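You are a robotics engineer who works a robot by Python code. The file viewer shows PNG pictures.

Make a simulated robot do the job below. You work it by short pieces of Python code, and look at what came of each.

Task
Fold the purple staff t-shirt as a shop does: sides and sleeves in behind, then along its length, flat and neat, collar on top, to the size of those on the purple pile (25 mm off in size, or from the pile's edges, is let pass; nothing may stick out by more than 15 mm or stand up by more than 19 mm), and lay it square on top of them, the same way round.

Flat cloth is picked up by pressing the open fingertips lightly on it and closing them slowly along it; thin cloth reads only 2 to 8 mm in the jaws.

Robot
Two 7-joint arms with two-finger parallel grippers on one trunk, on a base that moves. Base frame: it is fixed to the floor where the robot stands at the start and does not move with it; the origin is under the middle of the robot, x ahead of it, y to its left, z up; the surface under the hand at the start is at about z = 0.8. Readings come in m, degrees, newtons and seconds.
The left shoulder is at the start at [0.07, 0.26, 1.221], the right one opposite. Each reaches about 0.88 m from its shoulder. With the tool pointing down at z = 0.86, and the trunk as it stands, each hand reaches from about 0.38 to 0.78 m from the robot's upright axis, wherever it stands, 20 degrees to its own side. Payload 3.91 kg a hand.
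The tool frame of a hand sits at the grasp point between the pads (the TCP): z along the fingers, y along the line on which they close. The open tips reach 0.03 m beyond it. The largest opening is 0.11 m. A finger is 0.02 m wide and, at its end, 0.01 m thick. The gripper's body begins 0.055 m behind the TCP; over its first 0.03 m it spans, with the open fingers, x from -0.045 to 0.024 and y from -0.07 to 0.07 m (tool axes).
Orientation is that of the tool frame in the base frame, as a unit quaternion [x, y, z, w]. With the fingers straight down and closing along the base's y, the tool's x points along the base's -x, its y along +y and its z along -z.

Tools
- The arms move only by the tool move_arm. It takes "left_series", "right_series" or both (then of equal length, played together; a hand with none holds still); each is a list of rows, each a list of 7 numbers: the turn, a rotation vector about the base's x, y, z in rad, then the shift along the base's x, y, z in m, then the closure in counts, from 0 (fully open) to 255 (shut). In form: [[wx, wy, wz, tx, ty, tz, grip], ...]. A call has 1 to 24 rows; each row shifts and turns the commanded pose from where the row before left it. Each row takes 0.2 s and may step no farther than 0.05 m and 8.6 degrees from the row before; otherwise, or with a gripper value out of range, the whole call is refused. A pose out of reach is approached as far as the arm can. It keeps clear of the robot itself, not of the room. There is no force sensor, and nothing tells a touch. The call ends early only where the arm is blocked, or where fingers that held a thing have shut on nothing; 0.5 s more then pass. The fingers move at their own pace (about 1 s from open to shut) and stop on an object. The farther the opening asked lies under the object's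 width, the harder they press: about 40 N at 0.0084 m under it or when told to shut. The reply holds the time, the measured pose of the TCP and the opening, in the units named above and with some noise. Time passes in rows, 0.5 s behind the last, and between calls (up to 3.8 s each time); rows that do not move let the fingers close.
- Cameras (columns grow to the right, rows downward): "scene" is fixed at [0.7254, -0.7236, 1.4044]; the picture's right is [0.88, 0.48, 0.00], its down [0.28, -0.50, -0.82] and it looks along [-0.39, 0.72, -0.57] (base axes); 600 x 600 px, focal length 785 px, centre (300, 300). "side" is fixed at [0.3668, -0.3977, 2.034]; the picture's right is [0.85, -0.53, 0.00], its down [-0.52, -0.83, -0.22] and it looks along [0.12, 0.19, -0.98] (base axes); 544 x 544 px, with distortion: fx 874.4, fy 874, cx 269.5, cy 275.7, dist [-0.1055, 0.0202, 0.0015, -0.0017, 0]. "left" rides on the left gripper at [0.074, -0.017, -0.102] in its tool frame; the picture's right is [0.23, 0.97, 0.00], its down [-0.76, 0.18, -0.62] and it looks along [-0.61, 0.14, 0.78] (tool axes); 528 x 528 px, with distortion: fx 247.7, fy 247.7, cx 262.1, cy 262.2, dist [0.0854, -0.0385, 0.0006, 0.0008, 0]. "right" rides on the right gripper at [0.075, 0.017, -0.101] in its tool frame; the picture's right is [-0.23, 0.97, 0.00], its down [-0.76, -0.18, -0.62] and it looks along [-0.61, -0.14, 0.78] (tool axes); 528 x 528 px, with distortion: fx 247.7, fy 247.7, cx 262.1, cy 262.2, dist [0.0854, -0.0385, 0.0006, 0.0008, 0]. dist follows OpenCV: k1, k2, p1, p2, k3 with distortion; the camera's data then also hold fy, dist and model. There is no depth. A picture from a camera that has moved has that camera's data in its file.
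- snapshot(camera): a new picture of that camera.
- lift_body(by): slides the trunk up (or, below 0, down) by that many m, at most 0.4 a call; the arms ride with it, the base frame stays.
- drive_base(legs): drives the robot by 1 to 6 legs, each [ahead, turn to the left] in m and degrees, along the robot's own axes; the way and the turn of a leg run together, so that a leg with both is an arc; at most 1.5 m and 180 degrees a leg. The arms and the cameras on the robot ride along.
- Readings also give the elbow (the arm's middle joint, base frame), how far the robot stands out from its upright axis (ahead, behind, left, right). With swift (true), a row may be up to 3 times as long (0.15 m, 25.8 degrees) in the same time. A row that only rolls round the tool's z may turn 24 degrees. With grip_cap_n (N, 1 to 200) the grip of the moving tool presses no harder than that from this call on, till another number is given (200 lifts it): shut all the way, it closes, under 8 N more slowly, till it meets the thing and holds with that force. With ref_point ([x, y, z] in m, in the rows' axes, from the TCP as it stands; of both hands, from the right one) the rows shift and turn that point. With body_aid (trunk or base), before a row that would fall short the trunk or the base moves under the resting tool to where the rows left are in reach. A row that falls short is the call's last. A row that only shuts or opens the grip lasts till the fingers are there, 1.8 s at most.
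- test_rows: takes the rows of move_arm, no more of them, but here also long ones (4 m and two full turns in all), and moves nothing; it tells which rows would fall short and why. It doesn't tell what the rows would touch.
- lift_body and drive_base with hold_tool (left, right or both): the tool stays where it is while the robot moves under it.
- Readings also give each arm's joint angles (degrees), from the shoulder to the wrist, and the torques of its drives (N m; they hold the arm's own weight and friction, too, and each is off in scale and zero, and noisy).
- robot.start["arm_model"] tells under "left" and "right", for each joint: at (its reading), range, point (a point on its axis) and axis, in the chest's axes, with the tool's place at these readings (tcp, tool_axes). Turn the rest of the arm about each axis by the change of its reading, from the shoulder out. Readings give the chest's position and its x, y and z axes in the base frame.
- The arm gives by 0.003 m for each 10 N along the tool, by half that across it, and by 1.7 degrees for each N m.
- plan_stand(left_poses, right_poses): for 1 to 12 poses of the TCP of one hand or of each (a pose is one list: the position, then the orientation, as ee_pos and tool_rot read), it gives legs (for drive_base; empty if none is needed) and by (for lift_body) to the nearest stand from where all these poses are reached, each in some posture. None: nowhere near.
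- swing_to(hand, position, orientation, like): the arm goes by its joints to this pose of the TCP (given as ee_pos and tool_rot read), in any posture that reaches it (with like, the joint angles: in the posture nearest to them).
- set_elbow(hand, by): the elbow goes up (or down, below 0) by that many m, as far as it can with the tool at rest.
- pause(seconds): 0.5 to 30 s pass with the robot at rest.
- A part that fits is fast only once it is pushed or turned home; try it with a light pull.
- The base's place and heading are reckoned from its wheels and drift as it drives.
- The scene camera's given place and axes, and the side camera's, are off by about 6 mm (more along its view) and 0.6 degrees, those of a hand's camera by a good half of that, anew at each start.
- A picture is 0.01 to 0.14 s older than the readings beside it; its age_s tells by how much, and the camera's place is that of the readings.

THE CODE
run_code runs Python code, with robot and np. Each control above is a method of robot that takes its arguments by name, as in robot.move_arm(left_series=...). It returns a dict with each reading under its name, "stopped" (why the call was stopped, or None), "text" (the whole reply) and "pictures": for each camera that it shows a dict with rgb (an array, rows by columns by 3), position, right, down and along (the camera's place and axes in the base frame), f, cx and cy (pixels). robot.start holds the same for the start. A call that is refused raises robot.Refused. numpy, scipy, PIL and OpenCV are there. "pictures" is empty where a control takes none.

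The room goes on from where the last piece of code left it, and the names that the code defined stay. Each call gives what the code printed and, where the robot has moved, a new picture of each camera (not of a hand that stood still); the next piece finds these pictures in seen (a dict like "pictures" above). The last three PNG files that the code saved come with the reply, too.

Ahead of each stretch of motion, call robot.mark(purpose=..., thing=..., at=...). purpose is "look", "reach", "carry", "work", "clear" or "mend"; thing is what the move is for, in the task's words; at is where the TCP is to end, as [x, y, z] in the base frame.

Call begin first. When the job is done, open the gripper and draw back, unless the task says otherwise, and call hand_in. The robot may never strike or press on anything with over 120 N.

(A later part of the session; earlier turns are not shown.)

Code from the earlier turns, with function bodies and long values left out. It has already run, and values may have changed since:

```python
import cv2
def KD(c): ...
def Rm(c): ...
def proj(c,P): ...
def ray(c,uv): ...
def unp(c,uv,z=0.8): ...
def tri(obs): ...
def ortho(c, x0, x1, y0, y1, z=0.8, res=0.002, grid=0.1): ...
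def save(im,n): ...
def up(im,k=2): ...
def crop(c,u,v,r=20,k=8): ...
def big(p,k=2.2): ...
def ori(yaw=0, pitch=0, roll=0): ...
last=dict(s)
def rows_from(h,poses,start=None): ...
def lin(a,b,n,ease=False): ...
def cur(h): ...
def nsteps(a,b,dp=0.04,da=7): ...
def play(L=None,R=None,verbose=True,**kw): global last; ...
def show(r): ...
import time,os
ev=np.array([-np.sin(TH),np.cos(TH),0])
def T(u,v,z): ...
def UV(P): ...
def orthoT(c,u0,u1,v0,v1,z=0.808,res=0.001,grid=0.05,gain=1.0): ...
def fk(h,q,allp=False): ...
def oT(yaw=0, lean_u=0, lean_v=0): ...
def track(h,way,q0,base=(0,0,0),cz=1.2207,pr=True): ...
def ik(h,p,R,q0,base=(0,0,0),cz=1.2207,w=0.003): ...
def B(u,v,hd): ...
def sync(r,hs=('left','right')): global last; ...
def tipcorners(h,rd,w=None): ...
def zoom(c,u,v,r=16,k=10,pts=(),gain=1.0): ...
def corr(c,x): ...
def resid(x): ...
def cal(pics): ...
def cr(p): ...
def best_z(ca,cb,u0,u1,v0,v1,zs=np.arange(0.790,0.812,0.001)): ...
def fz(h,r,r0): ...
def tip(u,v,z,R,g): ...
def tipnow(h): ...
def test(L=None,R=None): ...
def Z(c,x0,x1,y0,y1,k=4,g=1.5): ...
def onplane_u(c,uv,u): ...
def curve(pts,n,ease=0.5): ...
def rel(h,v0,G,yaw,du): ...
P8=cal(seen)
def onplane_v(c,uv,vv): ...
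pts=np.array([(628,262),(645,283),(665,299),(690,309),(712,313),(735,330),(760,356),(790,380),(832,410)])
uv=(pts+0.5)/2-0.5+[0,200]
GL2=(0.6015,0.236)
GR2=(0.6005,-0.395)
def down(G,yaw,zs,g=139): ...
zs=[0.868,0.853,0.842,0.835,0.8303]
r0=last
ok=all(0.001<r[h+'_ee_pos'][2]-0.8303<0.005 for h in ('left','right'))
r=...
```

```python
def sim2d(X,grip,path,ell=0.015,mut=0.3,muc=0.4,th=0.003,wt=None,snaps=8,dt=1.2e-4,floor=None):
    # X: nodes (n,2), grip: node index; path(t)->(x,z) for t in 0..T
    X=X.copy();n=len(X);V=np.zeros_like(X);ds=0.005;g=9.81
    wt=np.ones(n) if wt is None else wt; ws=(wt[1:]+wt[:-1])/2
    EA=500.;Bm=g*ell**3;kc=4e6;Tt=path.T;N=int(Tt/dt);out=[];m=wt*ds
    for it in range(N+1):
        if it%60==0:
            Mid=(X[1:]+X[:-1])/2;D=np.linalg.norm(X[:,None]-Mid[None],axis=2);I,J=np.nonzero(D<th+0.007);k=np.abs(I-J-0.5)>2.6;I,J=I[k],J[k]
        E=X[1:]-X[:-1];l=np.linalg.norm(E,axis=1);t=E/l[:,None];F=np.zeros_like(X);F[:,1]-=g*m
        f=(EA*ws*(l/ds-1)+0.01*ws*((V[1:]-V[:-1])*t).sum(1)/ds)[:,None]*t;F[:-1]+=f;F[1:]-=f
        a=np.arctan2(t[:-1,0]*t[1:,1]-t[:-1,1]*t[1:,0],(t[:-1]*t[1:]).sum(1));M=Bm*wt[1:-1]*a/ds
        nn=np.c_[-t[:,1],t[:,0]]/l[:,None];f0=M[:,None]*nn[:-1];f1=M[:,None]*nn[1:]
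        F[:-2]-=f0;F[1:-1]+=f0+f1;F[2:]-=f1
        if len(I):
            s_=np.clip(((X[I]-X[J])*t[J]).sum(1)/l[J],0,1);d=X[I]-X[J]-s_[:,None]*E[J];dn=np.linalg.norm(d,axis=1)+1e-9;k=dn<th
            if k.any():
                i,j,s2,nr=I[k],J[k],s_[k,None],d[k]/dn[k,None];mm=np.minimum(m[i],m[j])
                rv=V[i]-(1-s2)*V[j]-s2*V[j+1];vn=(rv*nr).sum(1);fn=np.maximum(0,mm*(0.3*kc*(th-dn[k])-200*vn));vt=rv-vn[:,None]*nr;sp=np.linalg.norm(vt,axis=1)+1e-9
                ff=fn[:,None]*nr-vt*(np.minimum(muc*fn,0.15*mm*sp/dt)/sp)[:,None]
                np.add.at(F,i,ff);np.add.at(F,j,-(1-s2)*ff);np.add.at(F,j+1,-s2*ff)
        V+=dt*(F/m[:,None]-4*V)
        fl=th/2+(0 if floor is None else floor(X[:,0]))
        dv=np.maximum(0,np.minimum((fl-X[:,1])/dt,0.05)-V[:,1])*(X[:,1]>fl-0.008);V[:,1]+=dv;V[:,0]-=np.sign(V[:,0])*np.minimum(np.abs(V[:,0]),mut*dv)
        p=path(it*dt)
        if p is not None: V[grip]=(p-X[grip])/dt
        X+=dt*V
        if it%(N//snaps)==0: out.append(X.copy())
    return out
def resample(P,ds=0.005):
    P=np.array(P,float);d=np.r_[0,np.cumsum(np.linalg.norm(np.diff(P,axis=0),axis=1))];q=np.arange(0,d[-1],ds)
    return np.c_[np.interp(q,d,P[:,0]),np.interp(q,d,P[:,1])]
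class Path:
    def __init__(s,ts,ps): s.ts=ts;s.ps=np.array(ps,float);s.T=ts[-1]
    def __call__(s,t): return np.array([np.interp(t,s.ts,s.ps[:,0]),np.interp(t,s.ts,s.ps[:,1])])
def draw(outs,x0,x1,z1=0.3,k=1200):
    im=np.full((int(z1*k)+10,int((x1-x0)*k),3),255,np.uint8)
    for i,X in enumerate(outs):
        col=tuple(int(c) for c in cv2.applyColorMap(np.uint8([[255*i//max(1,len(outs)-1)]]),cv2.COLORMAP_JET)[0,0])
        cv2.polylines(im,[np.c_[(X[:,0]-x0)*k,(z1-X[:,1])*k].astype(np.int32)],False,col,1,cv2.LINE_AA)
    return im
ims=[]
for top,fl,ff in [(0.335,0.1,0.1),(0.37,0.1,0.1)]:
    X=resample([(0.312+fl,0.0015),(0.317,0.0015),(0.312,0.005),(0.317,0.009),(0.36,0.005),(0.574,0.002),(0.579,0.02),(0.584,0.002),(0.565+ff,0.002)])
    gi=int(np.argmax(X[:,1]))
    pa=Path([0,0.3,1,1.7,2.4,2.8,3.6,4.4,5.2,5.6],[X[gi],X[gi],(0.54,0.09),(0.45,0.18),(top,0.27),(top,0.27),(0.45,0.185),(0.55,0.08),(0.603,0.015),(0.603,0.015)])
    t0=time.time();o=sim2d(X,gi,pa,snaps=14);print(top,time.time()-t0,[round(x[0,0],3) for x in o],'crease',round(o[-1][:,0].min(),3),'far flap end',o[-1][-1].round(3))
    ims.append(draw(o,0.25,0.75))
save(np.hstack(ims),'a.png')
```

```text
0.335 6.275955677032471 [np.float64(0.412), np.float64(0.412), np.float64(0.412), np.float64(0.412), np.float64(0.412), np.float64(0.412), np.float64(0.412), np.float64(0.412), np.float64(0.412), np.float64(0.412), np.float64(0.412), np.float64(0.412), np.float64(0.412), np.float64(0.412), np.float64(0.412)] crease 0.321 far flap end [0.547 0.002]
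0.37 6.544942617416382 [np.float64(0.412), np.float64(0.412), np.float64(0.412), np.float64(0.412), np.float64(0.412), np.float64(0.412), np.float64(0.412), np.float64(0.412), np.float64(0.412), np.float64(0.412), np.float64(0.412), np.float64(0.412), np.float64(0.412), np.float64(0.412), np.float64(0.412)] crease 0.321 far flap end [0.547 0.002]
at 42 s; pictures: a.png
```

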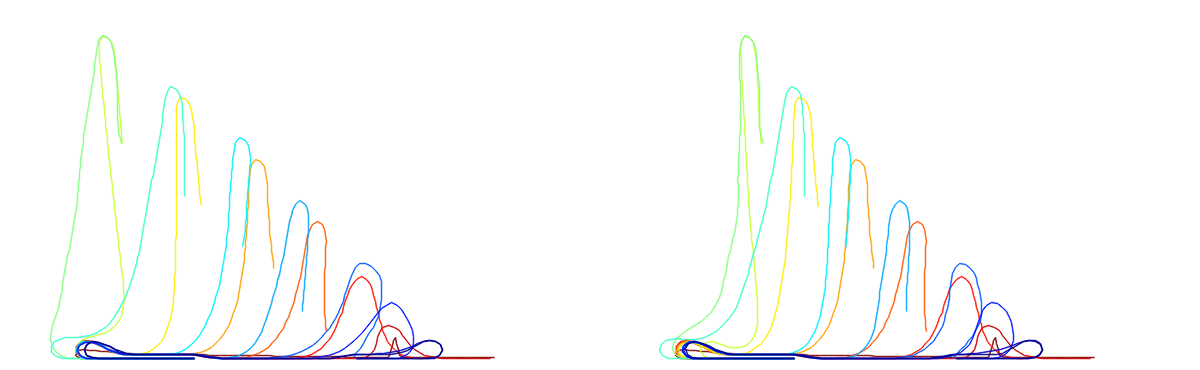

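```python
upw=[(0.5785,0,0.8003,0,0),(0.57,0,0.83,-1,0.3),(0.54,0,0.875,-3,0.7),(0.45,0,0.965,-6,1),(0.35,0,1.052,-8,1)]
dnw=[(0.35,0,1.052,-8,1),(0.42,0,1.003,-9,1),(0.50,0,0.922,-11,1),(0.56,0,0.85,-12,0.8),(0.577,0,0.824,-12,0.4),(0.582,0,0.815,-12,0.25)]
def two(C): return [tip(u,0.236+0.004*k,z,oT(270,l),255) for u,_,z,l,k in C],[tip(u-0.001,-0.395-0.004*k,z,oT(90,l),255) for u,_,z,l,k in C]
L,R=two(curve(upw,18));L2,R2=two(curve(dnw,18))
t=test(L+L2,R+R2);print(t)
if t.startswith('every'):
    robot.mark(purpose='work',thing='purple staff t-shirt, fold the far side and sleeve behind',at=L[-1][0].tolist())
    r=play(L=L,R=R)
```

```text
every row is in reach
t 46.3
left [0.4107, 0.116, 1.082] err [-0.0011  0.0001  0.0003] ang 0.3 w 0.004 q [127.9, 38.0, -111.4, 138.5, -68.4, 29.2, 99.4] tq [15.12, -4.01, 4.98, -4.11, -0.41, 0.41, -0.01]
right [0.2081, -0.4908, 1.0815] err [-0.0011 -0.0007 -0.0002] ang 0.4 w 0.0041 q [142.0, 59.0, -131.5, 132.0, -81.2, 28.5, 64.7] tq [8.47, -11.58, 5.02, -4.02, -0.24, 0.01, 0.11]
at 46 s; pictures: scene, right, left, side
```

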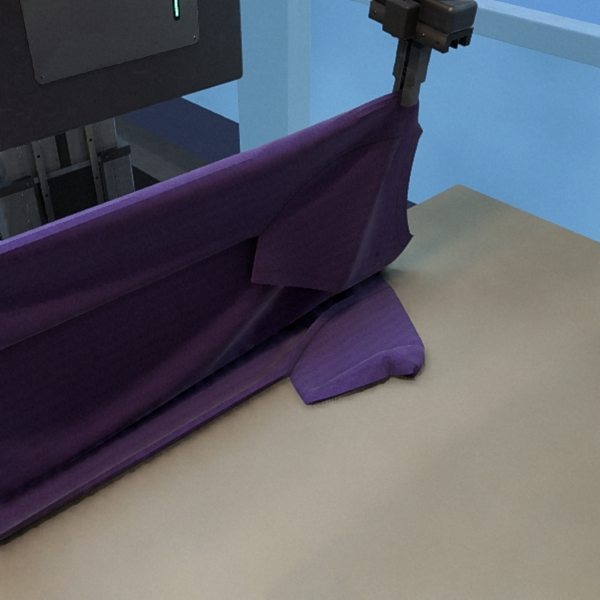

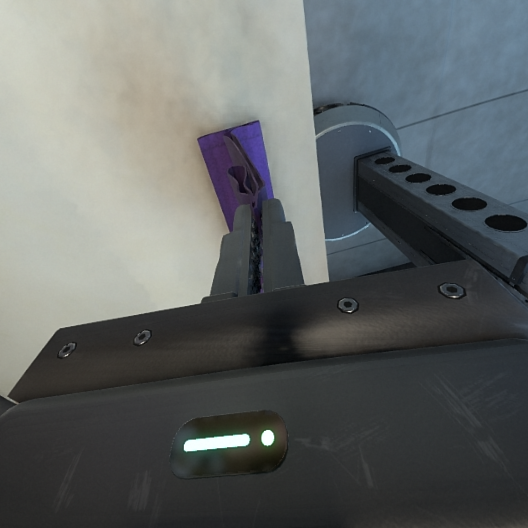

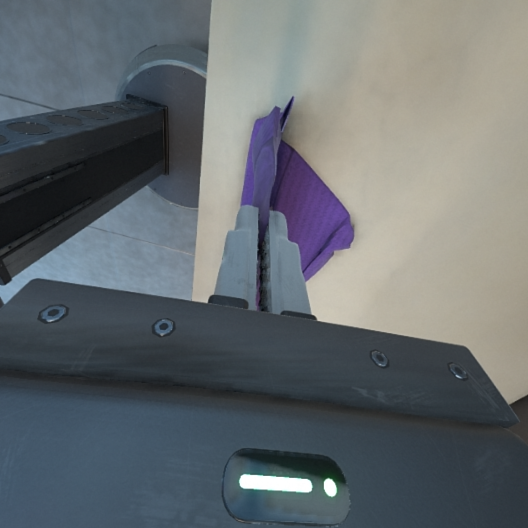

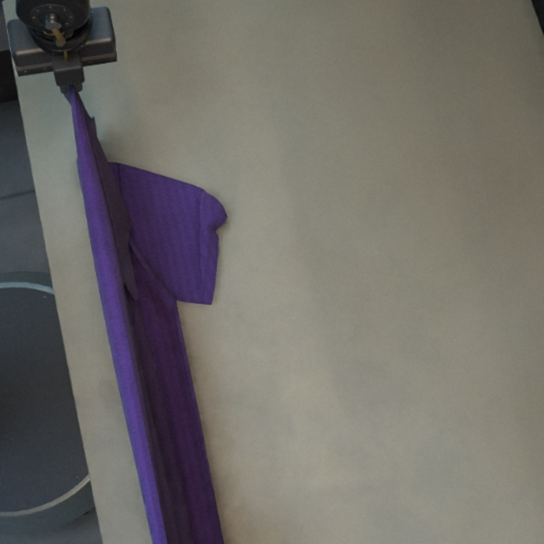

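```python
P9=cal(seen)
save(Z(P9['scene'],220,460,200,430,5,2.0),'a.png')
save(np.hstack([Z(P9['left'],230,380,80,300,4.5,1.5),Z(P9['side'],100,250,120,340,4.5,2.0)]),'b.png')
save(np.hstack([Z(P9['right'],180,300,100,240,6,1.7),orthoT(P9['side'],0.2,0.62,-0.1,0.28,z=0.808,gain=1.8,res=0.0005)[:840]]),'c.png')
```

```text
at 46 s; pictures: a.png, b.png, c.png
```

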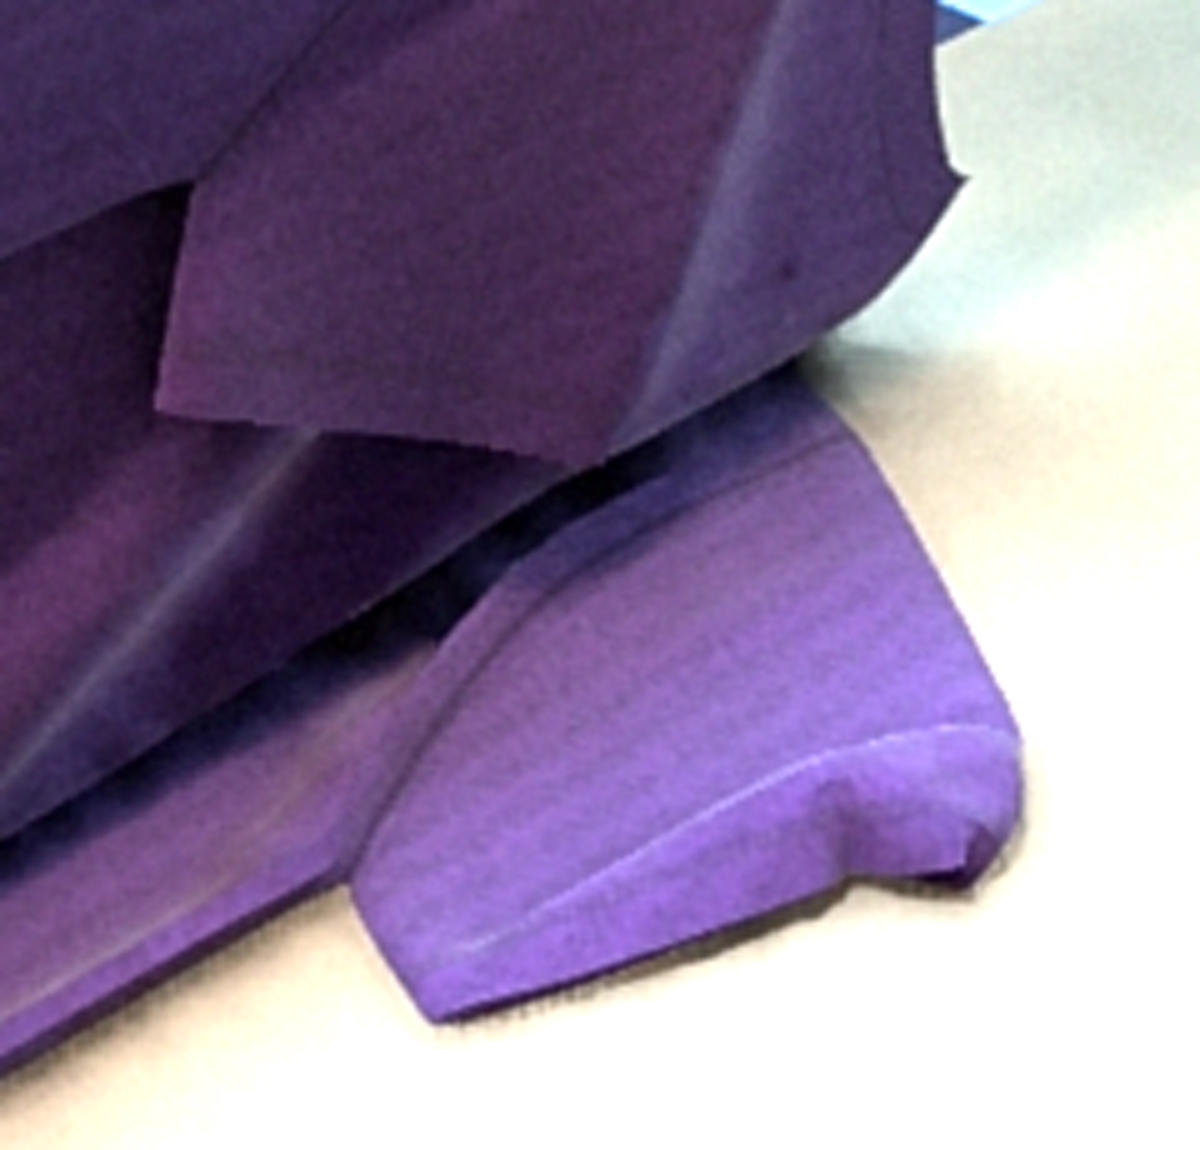

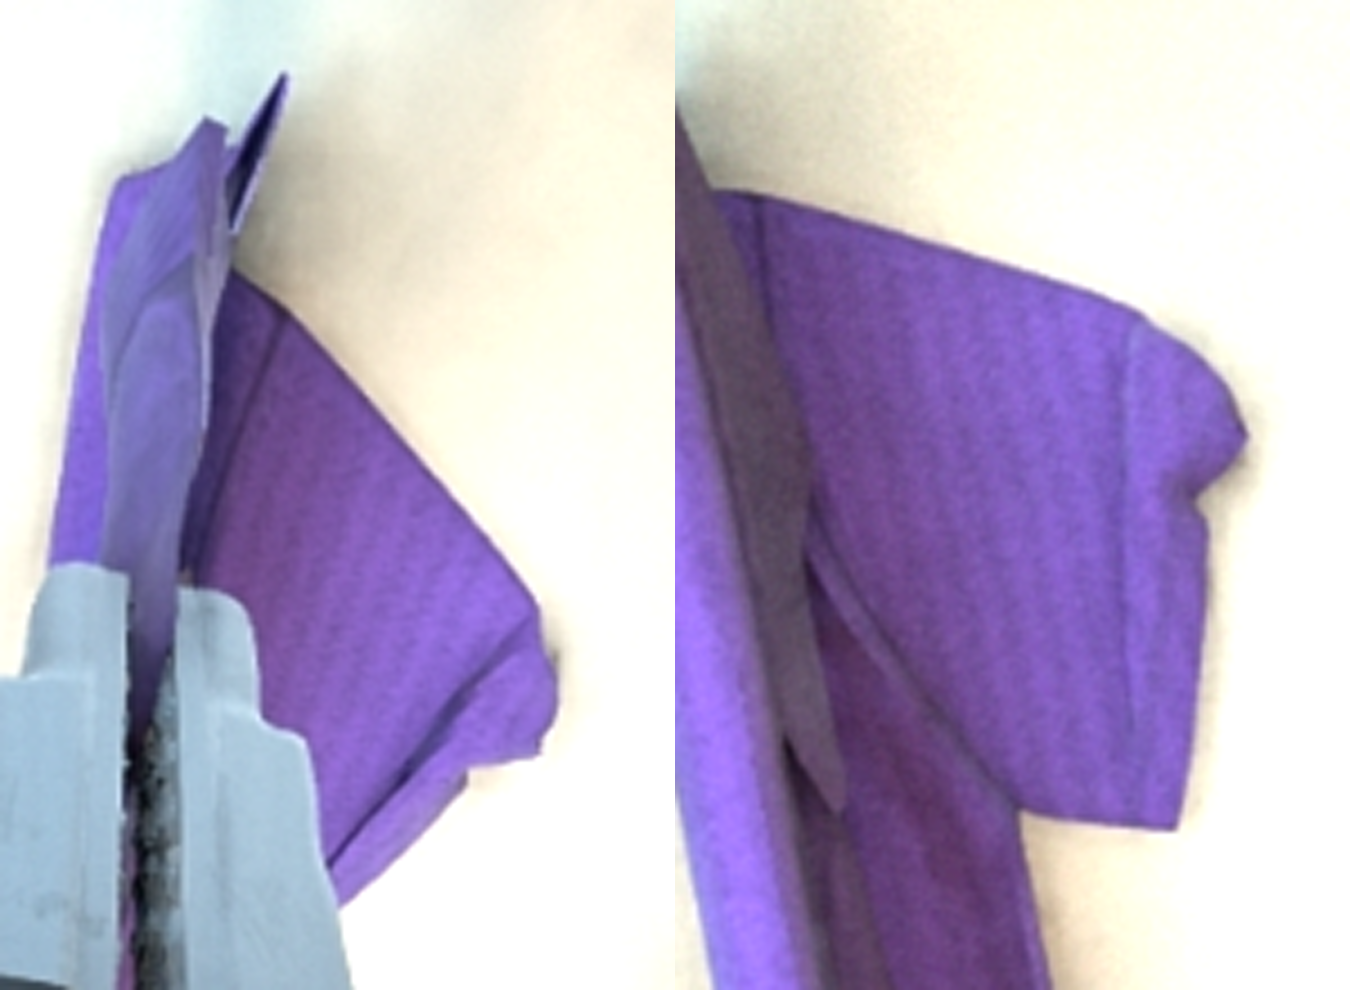

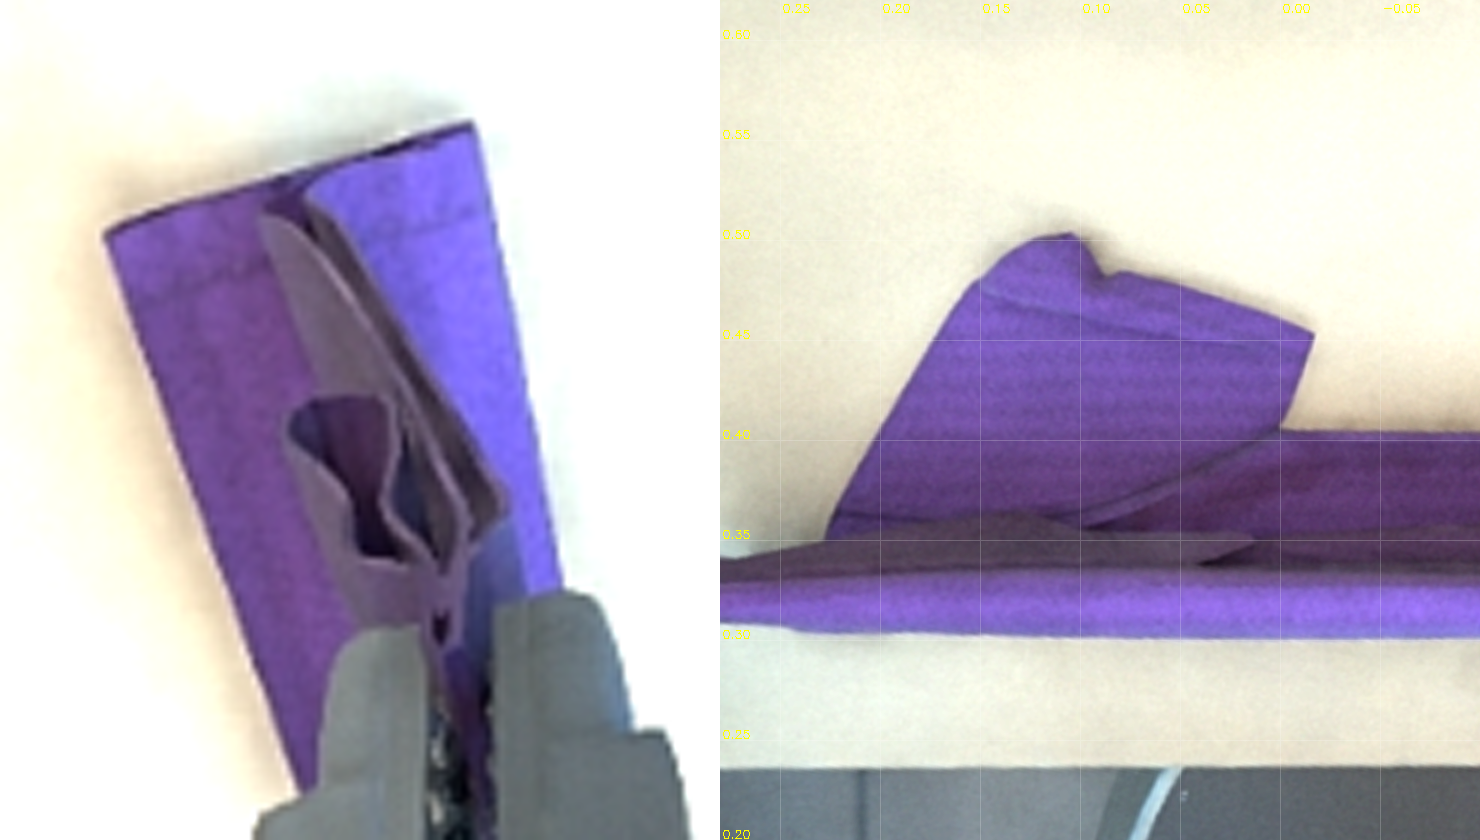

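```python
def zp(p,x0,y0,k): return (np.array(p,float)+0.5)/k-0.5+[x0,y0]
sc=lambda p: zp(p,220,200,5); sd=lambda p: zp((p[0]-675,p[1]),100,120,4.5); lf=lambda p: zp(p,230,80,4.5)
for n,o in {'far lowcorner':[('scene',sc((157,408))),('side',sd((840,808)))],'far tip':[('scene',sc((605,457))),('side',sd((810,480)))],
 'near lowcorner':[('scene',sc((432,1022))),('side',sd((1177,830)))],'near tip':[('scene',sc((970,888))),('side',sd((1248,437))),('left',lf((540,755)))],
 'ridge top':[('scene',sc((990,727))),('side',sd((1140,325))),('left',lf((530,612)))],'dent':[('scene',sc((848,875))),('side',sd((1195,500))),('left',lf((466,768)))],'armpit':[('scene',sc((348,880))),('side',sd((1018,808)))],'shoulder':[('scene',sc((855,438))),('side',sd((758,195))),('left',lf((285,310)))]}.items():
    P,e=tri([(P9[c],uv) for c,uv in o]);print(n,UV(P).round(3),e)
print(onplane_v(P9['scene'],sc((605,457)),0.117).round(3))
print(onplane_v(P9['scene'],[sc((830,765)),sc((700,830))],0.085).round(3))
print(onplane_v(P9['right'],[zp(p,180,100,6) for p in [(105,237),(472,122),(305,190),(262,210),(290,430),(385,400)]],-0.412).round(3))
```

```text
far lowcorner [ 0.362 -0.011  0.917] [array([ 0.4, -0.2]), array([-0.2,  0.4])]
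far tip [0.369 0.115 0.847] [array([-4.6,  0.8]), array([ 1.7, -3.6])]
near lowcorner [ 0.454 -0.015  0.8  ] [array([-0.4,  0. ]), array([ 0.1, -0.2])]
near tip [0.505 0.105 0.802] [array([-1.1, -0.9]), array([0.8, 0.4]), array([ 0.4, -0.6])]
ridge top [0.476 0.154 0.801] [array([2.4, 1.8]), array([-1.8, -1. ]), array([-1.4,  1.6])]
dent [0.483 0.089 0.8  ] [array([-0.6, -0.3]), array([0.1, 0.2]), array([ 0.4, -0.2])]
armpit [0.406 0.003 0.8  ] [array([-0.4,  0. ]), array([ 0.1, -0.2])]
shoulder [0.363 0.228 0.797] [array([-0.1,  0.2]), array([-0.3, -0.3]), array([-0. ,  0.3])]
[[0.375 0.117 0.85 ]]
[[0.479 0.085 0.833]
 [0.441 0.085 0.79 ]]
[[ 0.398 -0.412  0.832]
 [ 0.318 -0.412  0.825]
 [ 0.355 -0.412  0.843]
 [ 0.365 -0.412  0.851]
 [ 0.364 -0.412  0.989]
 [ 0.351 -0.412  0.988]]
at 46 s; pictures: none, as the robot has not moved
```

```python
dnw=[(0.35,0,1.052,-8,1),(0.372,0,1.02,-12,1),(0.44,0,0.955,-20,1),(0.512,0,0.88,-25,0.9),(0.56,0,0.835,-20,0.6),(0.585,0,0.816,-15,0.25)]
L2,R2=two(curve(dnw,20))
t=test(L2,R2);print(t)
if t.startswith('every'):
    robot.mark(purpose='work',thing='purple staff t-shirt, lay the far side and sleeve behind',at=L2[-1][0].tolist())
    r=play(L=L2,R=R2)
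```

```text
every row is in reach
t 52.2
left [0.6366, 0.0369, 0.8452] err [-0.0007 -0.0009  0.0002] ang 0.2 w 0.0039 q [91.3, 10.6, -130.6, 55.6, -66.8, 33.9, 46.3] tq [25.81, 0.87, 4.24, -3.9, -0.51, 0.0, 0.09]
right [0.4356, -0.5628, 0.8451] err [-0.0009 -0.0003  0.0001] ang 0.2 w 0.0041 q [91.1, 22.3, -137.5, 48.9, -66.6, 37.7, 28.3] tq [18.23, -0.01, 2.52, -4.9, -0.2, -0.07, 0.09]
at 52 s; pictures: scene, right, left, side
```

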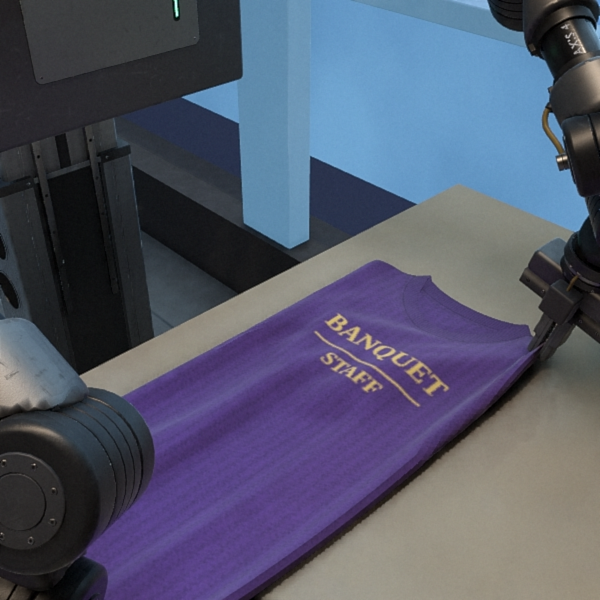

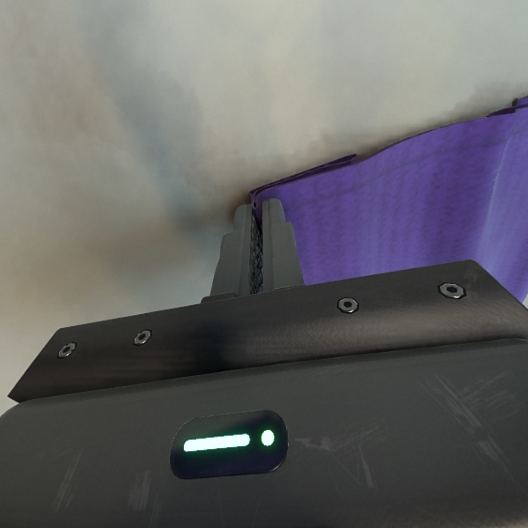

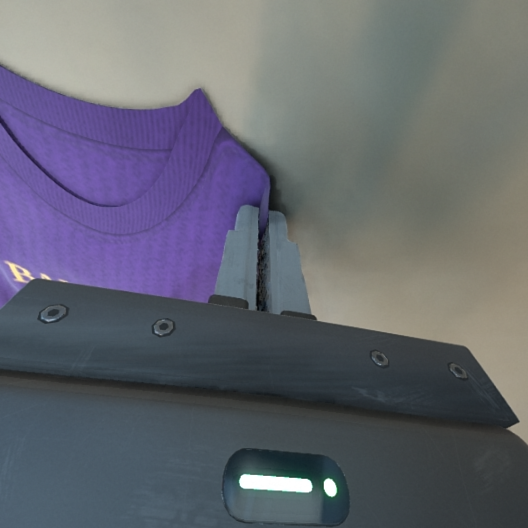

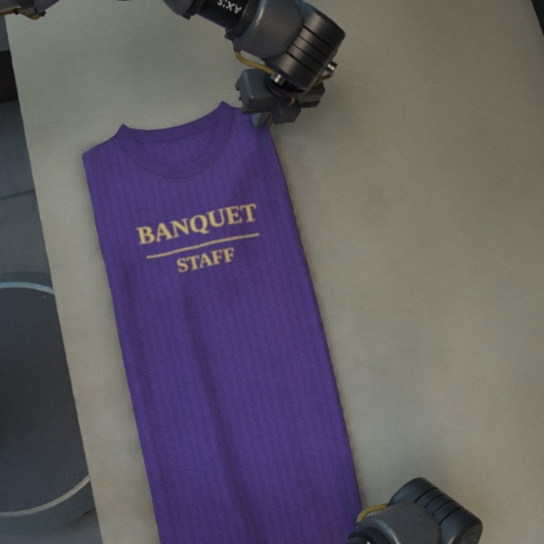

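```python
P10=cal(seen)
save(orthoT(P10['side'],0.22,0.72,-0.48,0.36,z=0.81,gain=1.8,res=0.0007),'a.png')
save(Z(P10['scene'],180,600,240,600,3,2.0),'b.png')
save(Z(P10['right'],220,528,80,260,4,1.7),'c.png')
```

```text
at 52 s; pictures: a.png, b.png, c.png
```

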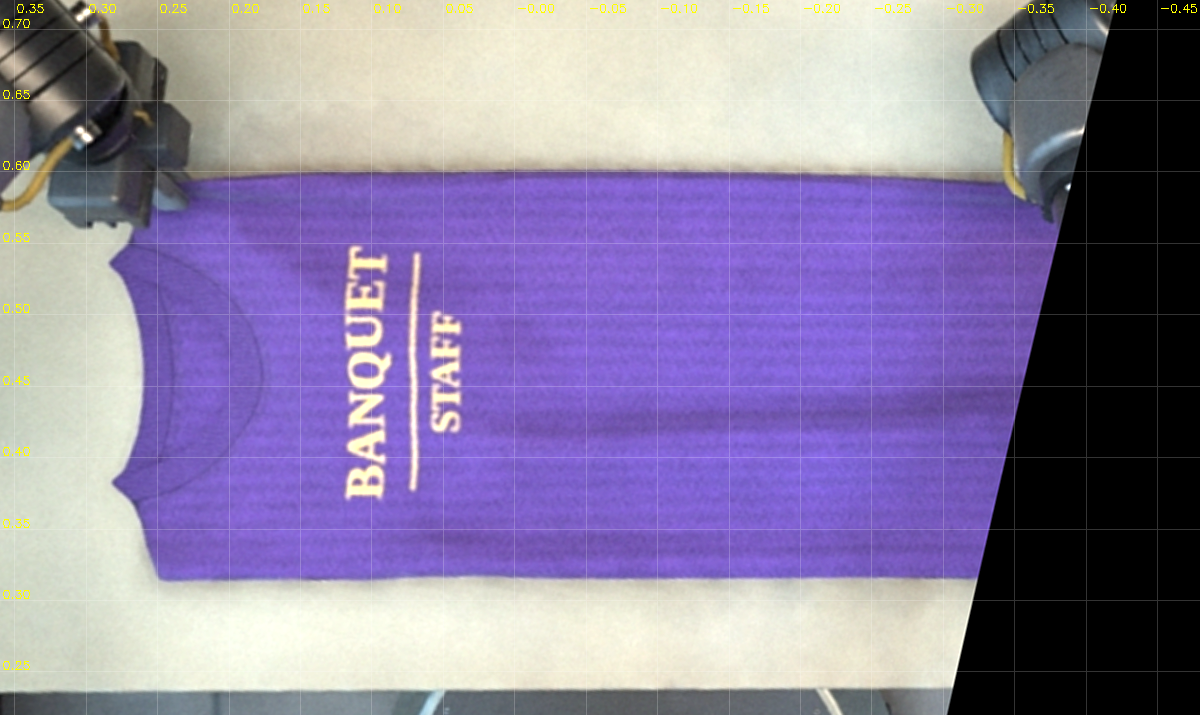

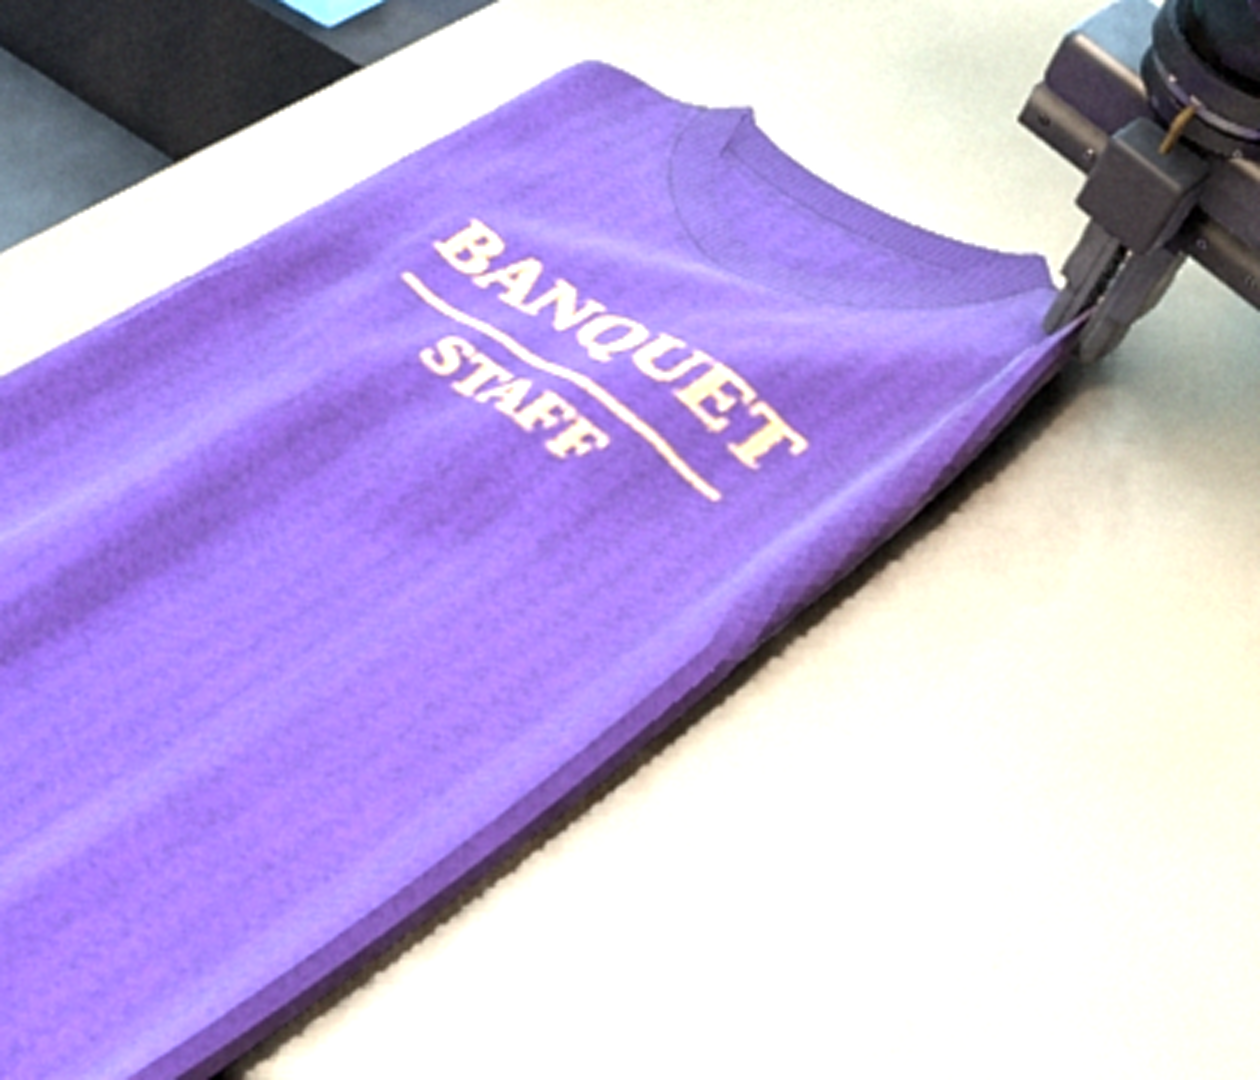

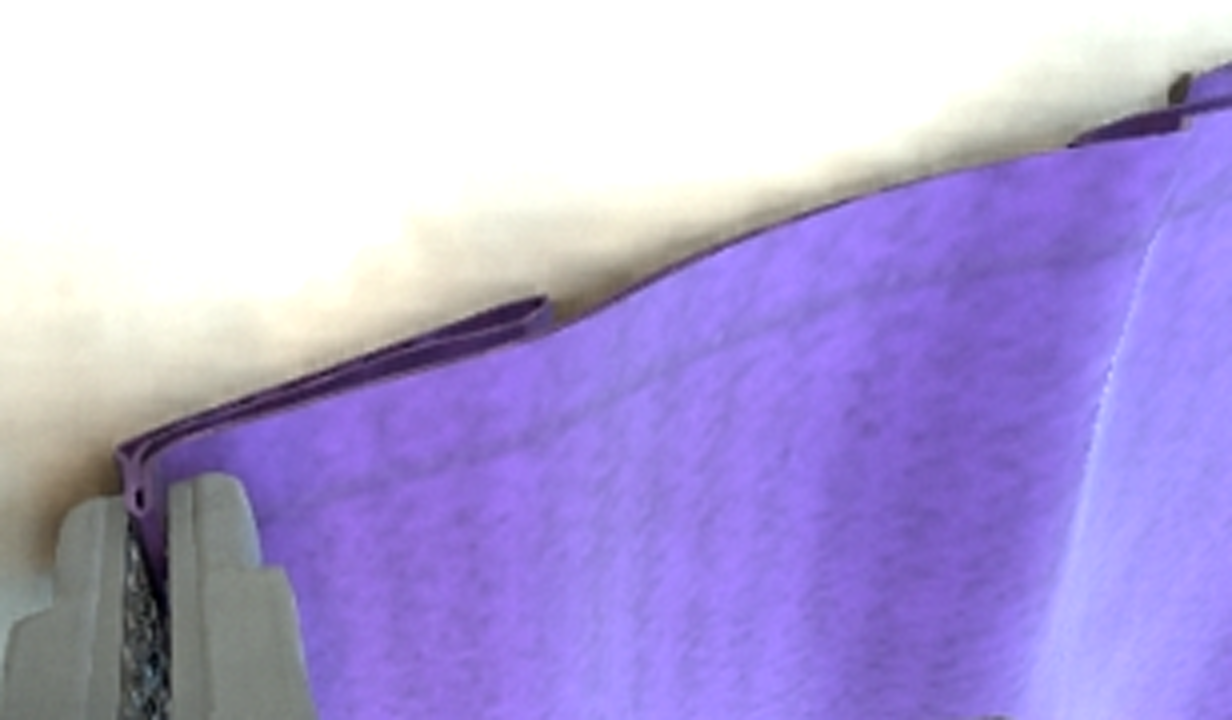

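```python
def laypath(u,yaw,lv_end=15,lu=0):
    return [tip(u,-0.68,1.25,oT(yaw,lu,0),255),tip(u,-0.87,1.05,oT(yaw,lu,lv_end/2),255),tip(u,-1.07,0.86,oT(yaw,lu,lv_end),255)]
def worst(h,way,base,cz,seed):
    q=np.array(seed,float);w=[];qs=[]
    for p in way:
        for _ in range(2): q,e,el=ik(h,p[0],p[1],q,base,cz)
        w.append(e);qs.append(q.round())
    return np.array(w),qs
t0=time.time();res=[]
for hd in [-15,-30,-45]:
  for u0 in [0.05,0.15]:
    for v0 in [-0.7,-0.8,-0.9]:
      for cz in [1.25,1.35]:
        b=B(u0,v0,hd)
        wl,ql=worst('left',laypath(0.805,180),b,cz,[115,10,-125,70,-65,20,0]);wr,qr=worst('right',laypath(0.63,0),b,cz,[115,20,-125,70,-65,20,100])
        res.append((max(wl.max(),wr.max()),hd,u0,v0,cz,wl.round(3).tolist(),wr.round(3).tolist(),qr[0][6],qr[2][6]))
res.sort(key=lambda a:a[0])
for a in res[:12]: print(np.round(a[0],3),a[1:])
print(time.time()-t0)
# base disc and column
c=P9['right']
for z in (0.1,0.15,0.2): print(z,UV(unp(c,[(316,115),(350,105),(385,118),(398,150),(372,222),(330,240),(358,157),(390,149),(357,208)],z))[:,:2].round(2).tolist())
c=P9['left']
for z in (0.1,0.15,0.2): print(z,UV(unp(c,[(207,55),(170,46),(135,62),(120,92),(160,197),(197,207),(168,106),(169,172),(130,96)],z))[:,:2].round(2).tolist())
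```

```text
0.122 (-30, 0.15, -0.7, 1.25, [0.0, 0.0, 0.122], [0.086, 0.0, 0.0], np.float64(169.0), np.float64(125.0))
0.133 (-15, 0.15, -0.8, 1.25, [0.0, 0.0, 0.133], [0.084, 0.0, 0.0], np.float64(169.0), np.float64(141.0))
0.14 (-30, 0.15, -0.7, 1.35, [0.0, 0.0, 0.14], [0.085, 0.0, 0.0], np.float64(169.0), np.float64(117.0))
0.148 (-45, 0.15, -0.7, 1.25, [0.045, 0.0, 0.07], [0.148, 0.047, 0.01], np.float64(169.0), np.float64(130.0))
0.149 (-15, 0.15, -0.8, 1.35, [0.0, 0.0, 0.149], [0.08, 0.0, 0.0], np.float64(169.0), np.float64(133.0))
0.15 (-30, 0.15, -0.8, 1.25, [0.015, 0.0, 0.065], [0.15, 0.011, 0.0], np.float64(169.0), np.float64(131.0))
0.153 (-30, 0.15, -0.8, 1.35, [0.0, 0.0, 0.083], [0.153, 0.013, 0.0], np.float64(169.0), np.float64(118.0))
0.156 (-15, 0.15, -0.9, 1.35, [0.0, 0.0, 0.086], [0.156, 0.0, 0.0], np.float64(169.0), np.float64(142.0))
0.156 (-45, 0.15, -0.7, 1.35, [0.001, 0.0, 0.087], [0.156, 0.049, 0.031], np.float64(169.0), np.float64(123.0))
0.157 (-15, 0.15, -0.9, 1.25, [0.01, 0.0, 0.07], [0.157, 0.0, 0.0], np.float64(169.0), np.float64(151.0))
0.17 (-30, 0.05, -0.7, 1.25, [0.038, 0.047, 0.17], [0.141, 0.032, 0.022], np.float64(169.0), np.float64(124.0))
0.174 (-15, 0.05, -0.8, 1.25, [0.053, 0.058, 0.174], [0.125, 0.0, 0.0], np.float64(169.0), np.float64(133.0))
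3.135528326034546
0.1 [[0.03, -0.25], [-0.1, -0.25], [-0.24, -0.17], [-0.31, -0.03], [-0.22, 0.3], [0.01, 0.35], [-0.14, -0.05], [-0.28, -0.04], [-0.14, 0.2]]
0.15 [[0.05, -0.26], [-0.08, -0.26], [-0.21, -0.18], [-0.28, -0.05], [-0.19, 0.27], [0.02, 0.31], [-0.11, -0.07], [-0.25, -0.06], [-0.11, 0.17]]
0.2 [[0.06, -0.27], [-0.06, -0.27], [-0.19, -0.2], [-0.25, -0.07], [-0.16, 0.23], [0.04, 0.27], [-0.09, -0.09], [-0.22, -0.08], [-0.09, 0.14]]
0.1 [[0.01, 0.27], [-0.11, 0.27], [-0.24, 0.19], [-0.31, 0.09], [-0.17, -0.3], [0.02, -0.29], [-0.12, 0.09], [-0.12, -0.16], [-0.27, 0.08]]
0.15 [[0.03, 0.28], [-0.09, 0.27], [-0.21, 0.2], [-0.27, 0.1], [-0.14, -0.27], [0.03, -0.26], [-0.1, 0.1], [-0.1, -0.14], [-0.24, 0.1]]
0.2 [[0.05, 0.28], [-0.07, 0.27], [-0.18, 0.2], [-0.24, 0.11], [-0.12, -0.24], [0.05, -0.24], [-0.08, 0.11], [-0.08, -0.12], [-0.21, 0.11]]
at 52 s; pictures: none, as the robot has not moved
```

```python
def laypath(u,yaw,lv_end=12,lu=0):
    return [tip(u,-0.70,1.235,oT(yaw,lu,0),255),tip(u,-0.88,1.05,oT(yaw,lu,lv_end/2),255),tip(u,-1.07,0.86,oT(yaw,lu,lv_end),255)]
for arr in ['Lfar','Lfar180','Rfar']:
  res=[]
  for hd in [15,0,-10,-20,-30,-40]:
   for u0 in [0.15,0.2,0.25]:
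    for v0 in [-0.7,-0.75,-0.8,-0.85]:
      if np.hypot(u0-0.29,v0+1.12)<0.32: continue
      for cz in [1.25,1.33]:
        b=B(u0,v0,hd)
        if arr[0]=='L':
            wl,ql=worst('left',laypath(0.805,180),b,cz,[115,10,-125,70,-65,20,0]);wr,qr=worst('right',laypath(0.63,0 if arr=='Lfar' else 180),b,cz,[115,20,-125,70,-65,20,100 if arr=='Lfar' else -30])
        else:
            wl,ql=worst('left',laypath(0.63,0),b,cz,[115,10,-125,70,-65,20,100]);wr,qr=worst('right',laypath(0.805,180),b,cz,[115,20,-125,70,-65,20,0])
        res.append((max(wl.max(),wr.max()),hd,u0,v0,cz,wl.round(3).tolist(),wr.round(3).tolist(),ql[2].tolist(),qr[0].tolist()))
  res.sort(key=lambda a:a[0]);print(arr)
  for a in res[:5]: print(np.round(a[0],3),a[1:])
```

```text
Lfar
0.066 (-40, 0.25, -0.7, 1.25, [0.0, 0.0, 0.036], [0.066, 0.0, 0.0], [87.0, -18.0, -144.0, 26.0, -67.0, 43.0, 2.0], [144.0, -20.0, -89.0, 84.0, -62.0, 49.0, 169.0])
0.067 (-30, 0.25, -0.75, 1.25, [0.0, 0.0, 0.046], [0.067, 0.001, 0.0], [92.0, -20.0, -144.0, 40.0, -57.0, 41.0, 10.0], [139.0, -20.0, -85.0, 80.0, -74.0, 46.0, 169.0])
0.071 (-20, 0.25, -0.8, 1.25, [0.0, 0.0, 0.064], [0.071, 0.043, 0.0], [87.0, -20.0, -116.0, 38.0, -76.0, 14.0, -9.0], [136.0, -20.0, -84.0, 75.0, -81.0, 45.0, 169.0])
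0.078 (-40, 0.25, -0.7, 1.33, [0.0, 0.0, 0.05], [0.078, 0.0, 0.0], [79.0, -18.0, -144.0, 22.0, -62.0, 38.0, 3.0], [130.0, -20.0, -87.0, 90.0, -66.0, 35.0, 169.0])
0.079 (-20, 0.2, -0.8, 1.25, [0.0, 0.0, 0.079], [0.077, 0.009, 0.0], [91.0, -20.0, -136.0, 40.0, -60.0, 32.0, -2.0], [134.0, -20.0, -88.0, 73.0, -77.0, 43.0, 169.0])
Lfar180
0.052 (-30, 0.25, -0.75, 1.25, [0.0, 0.0, 0.046], [0.052, 0.0, 0.0], [92.0, -20.0, -144.0, 40.0, -57.0, 41.0, 10.0], [153.0, -20.0, -101.0, 87.0, -38.0, 55.0, 13.0])
0.059 (-40, 0.25, -0.7, 1.25, [0.0, 0.0, 0.036], [0.059, 0.0, 0.0], [87.0, -18.0, -144.0, 26.0, -67.0, 43.0, 2.0], [154.0, -20.0, -100.0, 88.0, -36.0, 55.0, 6.0])
0.063 (-30, 0.25, -0.75, 1.33, [0.0, 0.0, 0.058], [0.063, 0.0, 0.0], [82.0, -20.0, -144.0, 34.0, -55.0, 35.0, 7.0], [139.0, -20.0, -96.0, 94.0, -50.0, 40.0, 10.0])
0.064 (-20, 0.25, -0.8, 1.25, [0.0, 0.0, 0.064], [0.047, 0.0, 0.0], [87.0, -20.0, -116.0, 38.0, -76.0, 14.0, -9.0], [151.0, -20.0, -103.0, 86.0, -41.0, 55.0, 19.0])
0.071 (-40, 0.25, -0.7, 1.33, [0.0, 0.0, 0.05], [0.071, 0.0, 0.0], [79.0, -18.0, -144.0, 22.0, -62.0, 38.0, 3.0], [140.0, -20.0, -96.0, 95.0, -47.0, 40.0, 3.0])
Rfar
0.101 (-10, 0.2, -0.8, 1.33, [0.082, 0.094, 0.101], [0.09, 0.0, 0.0], [66.0, -20.0, -89.0, 52.0, -81.0, -24.0, 169.0], [125.0, -20.0, -118.0, 60.0, -55.0, 45.0, -8.0])
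0.106 (-10, 0.2, -0.8, 1.25, [0.054, 0.091, 0.106], [0.097, 0.0, 0.0], [77.0, -20.0, -93.0, 54.0, -81.0, -10.0, 169.0], [137.0, -20.0, -130.0, 60.0, -33.0, 61.0, 6.0])
0.114 (-20, 0.2, -0.75, 1.33, [0.113, 0.113, 0.087], [0.114, 0.009, 0.012], [67.0, -20.0, -87.0, 42.0, -81.0, -23.0, 169.0], [124.0, -20.0, -110.0, 63.0, -58.0, 39.0, -15.0])
0.114 (-10, 0.15, -0.8, 1.33, [0.049, 0.061, 0.106], [0.114, 0.003, 0.008], [66.0, -20.0, -84.0, 45.0, -81.0, -29.0, 161.0], [124.0, -20.0, -125.0, 56.0, -46.0, 49.0, -7.0])
0.12 (-20, 0.2, -0.75, 1.25, [0.082, 0.108, 0.093], [0.12, 0.009, 0.0], [78.0, -20.0, -93.0, 44.0, -81.0, -7.0, 169.0], [136.0, -20.0, -120.0, 63.0, -40.0, 55.0, -4.0])
at 52 s; pictures: none, as the robot has not moved
```

```python
def e1(h,p,b,cz,seed): 
    w,q=worst(h,[p],b,cz,seed); return w[0],q[0]
SL=[115,10,-125,70,-65,20,0];SR=[115,20,-125,70,-65,20,100]
for u0,v0 in [(0.15,-0.75),(0.22,-0.75),(0.22,-0.8),(0.28,-0.75)]:
  for cz in [1.27]:
    print(u0,v0,cz)
    for v,z,ll,lr in [(-0.70,1.235,0,0),(-0.70,1.235,15,30),(-0.80,1.13,10,20),(-0.88,1.05,10,15),(-0.97,0.96,10,15),(-1.07,0.86,10,15)]:
        row=''
        for hd in [10,0,-10,-20,-30,-40,-50,-60]:
            b=B(u0,v0,hd)
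            a,_=e1('left',tip(0.805,v,z,oT(180,0,ll),255),b,cz,SL);c_,_=e1('right',tip(0.63,v,z,oT(0,0,lr),255),b,cz,SR)
            row+=' %3d/%-3d'%(a*1000,c_*1000)
        print('  ',v,z,ll,lr,row)
```

```text
0.15 -0.75 1.27
   -0.7 1.235 0 0   49/36   23/7     0/13    0/58    0/103  14/146  94/187 185/224
   -0.7 1.235 15 30   95/72   53/42   31/9    17/0    20/13   52/66  117/118 184/169
   -0.8 1.13 10 20  115/61   63/35   19/5     0/0     0/0     0/39    0/94   77/148
   -0.88 1.05 10 15  155/36  102/14   48/0     9/0     0/0     0/18    0/74    0/131
   -0.97 0.96 10 15  212/0   157/0   104/0    50/0    15/0     0/0     0/48    0/106
   -1.07 0.86 10 15  282/0   227/0   166/0   123/0    78/0    43/0     9/45    0/99 
0.22 -0.75 1.27
   -0.7 1.235 0 0    9/77    0/49    0/20    0/35    0/76    0/115  67/150 147/181
   -0.7 1.235 15 30   59/120  15/90    0/58    0/25    0/0    21/34   76/81  131/126
   -0.8 1.13 10 20   81/107  31/82    0/52    0/20    0/0     0/0     0/51   44/102
   -0.88 1.05 10 15  126/77   72/57   21/32    0/2     0/0     0/0     0/30    0/84 
   -0.97 0.96 10 15  187/9   131/2    78/0    25/0     0/0     0/0     0/0     0/55 
   -1.07 0.86 10 15  260/0   205/0   152/0   101/0    48/0    12/0     0/0     0/46 
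0.22 -0.8 1.27
   -0.7 1.235 0 0    0/67    0/40    0/40    0/75    0/114  29/152 110/185 185/211
   -0.7 1.235 15 30   37/120   1/88    0/56    0/23    0/32   48/74  105/119 166/161
   -0.8 1.13 10 20   53/118   4/89    0/58    0/26    0/0     0/30    2/80   78/129
   -0.88 1.05 10 15   94/95   41/72    0/44    0/13    0/0     0/2     0/56    0/109
   -0.97 0.96 10 15  153/35   98/22   45/1     0/0     0/0     0/0     0/16    0/72 
   -1.07 0.86 10 15  225/0   170/0   118/0    67/0    17/0     0/0     0/0     0/51 
0.28 -0.75 1.27
   -0.7 1.235 0 0    0/110   0/83    0/56    0/46    0/67    0/97   55/125 126/148
   -0.7 1.235 15 30   30/162   0/132   0/100   0/67    0/35    0/31   35/60   95/97 
   -0.8 1.13 10 20   56/147   6/122   0/93    0/61    0/28    0/0     0/19    3/66 
   -0.88 1.05 10 15  106/98   52/92    0/68    0/40    0/9     0/0     0/0     0/48 
   -0.97 0.96 10 15  171/35  116/20   61/12    8/0     0/0     0/0     0/0     0/14 
   -1.07 0.86 10 15  245/0   191/0   137/0    85/0    34/0     0/0     0/0     0/2
at 52 s; pictures: none, as the robot has not moved
```

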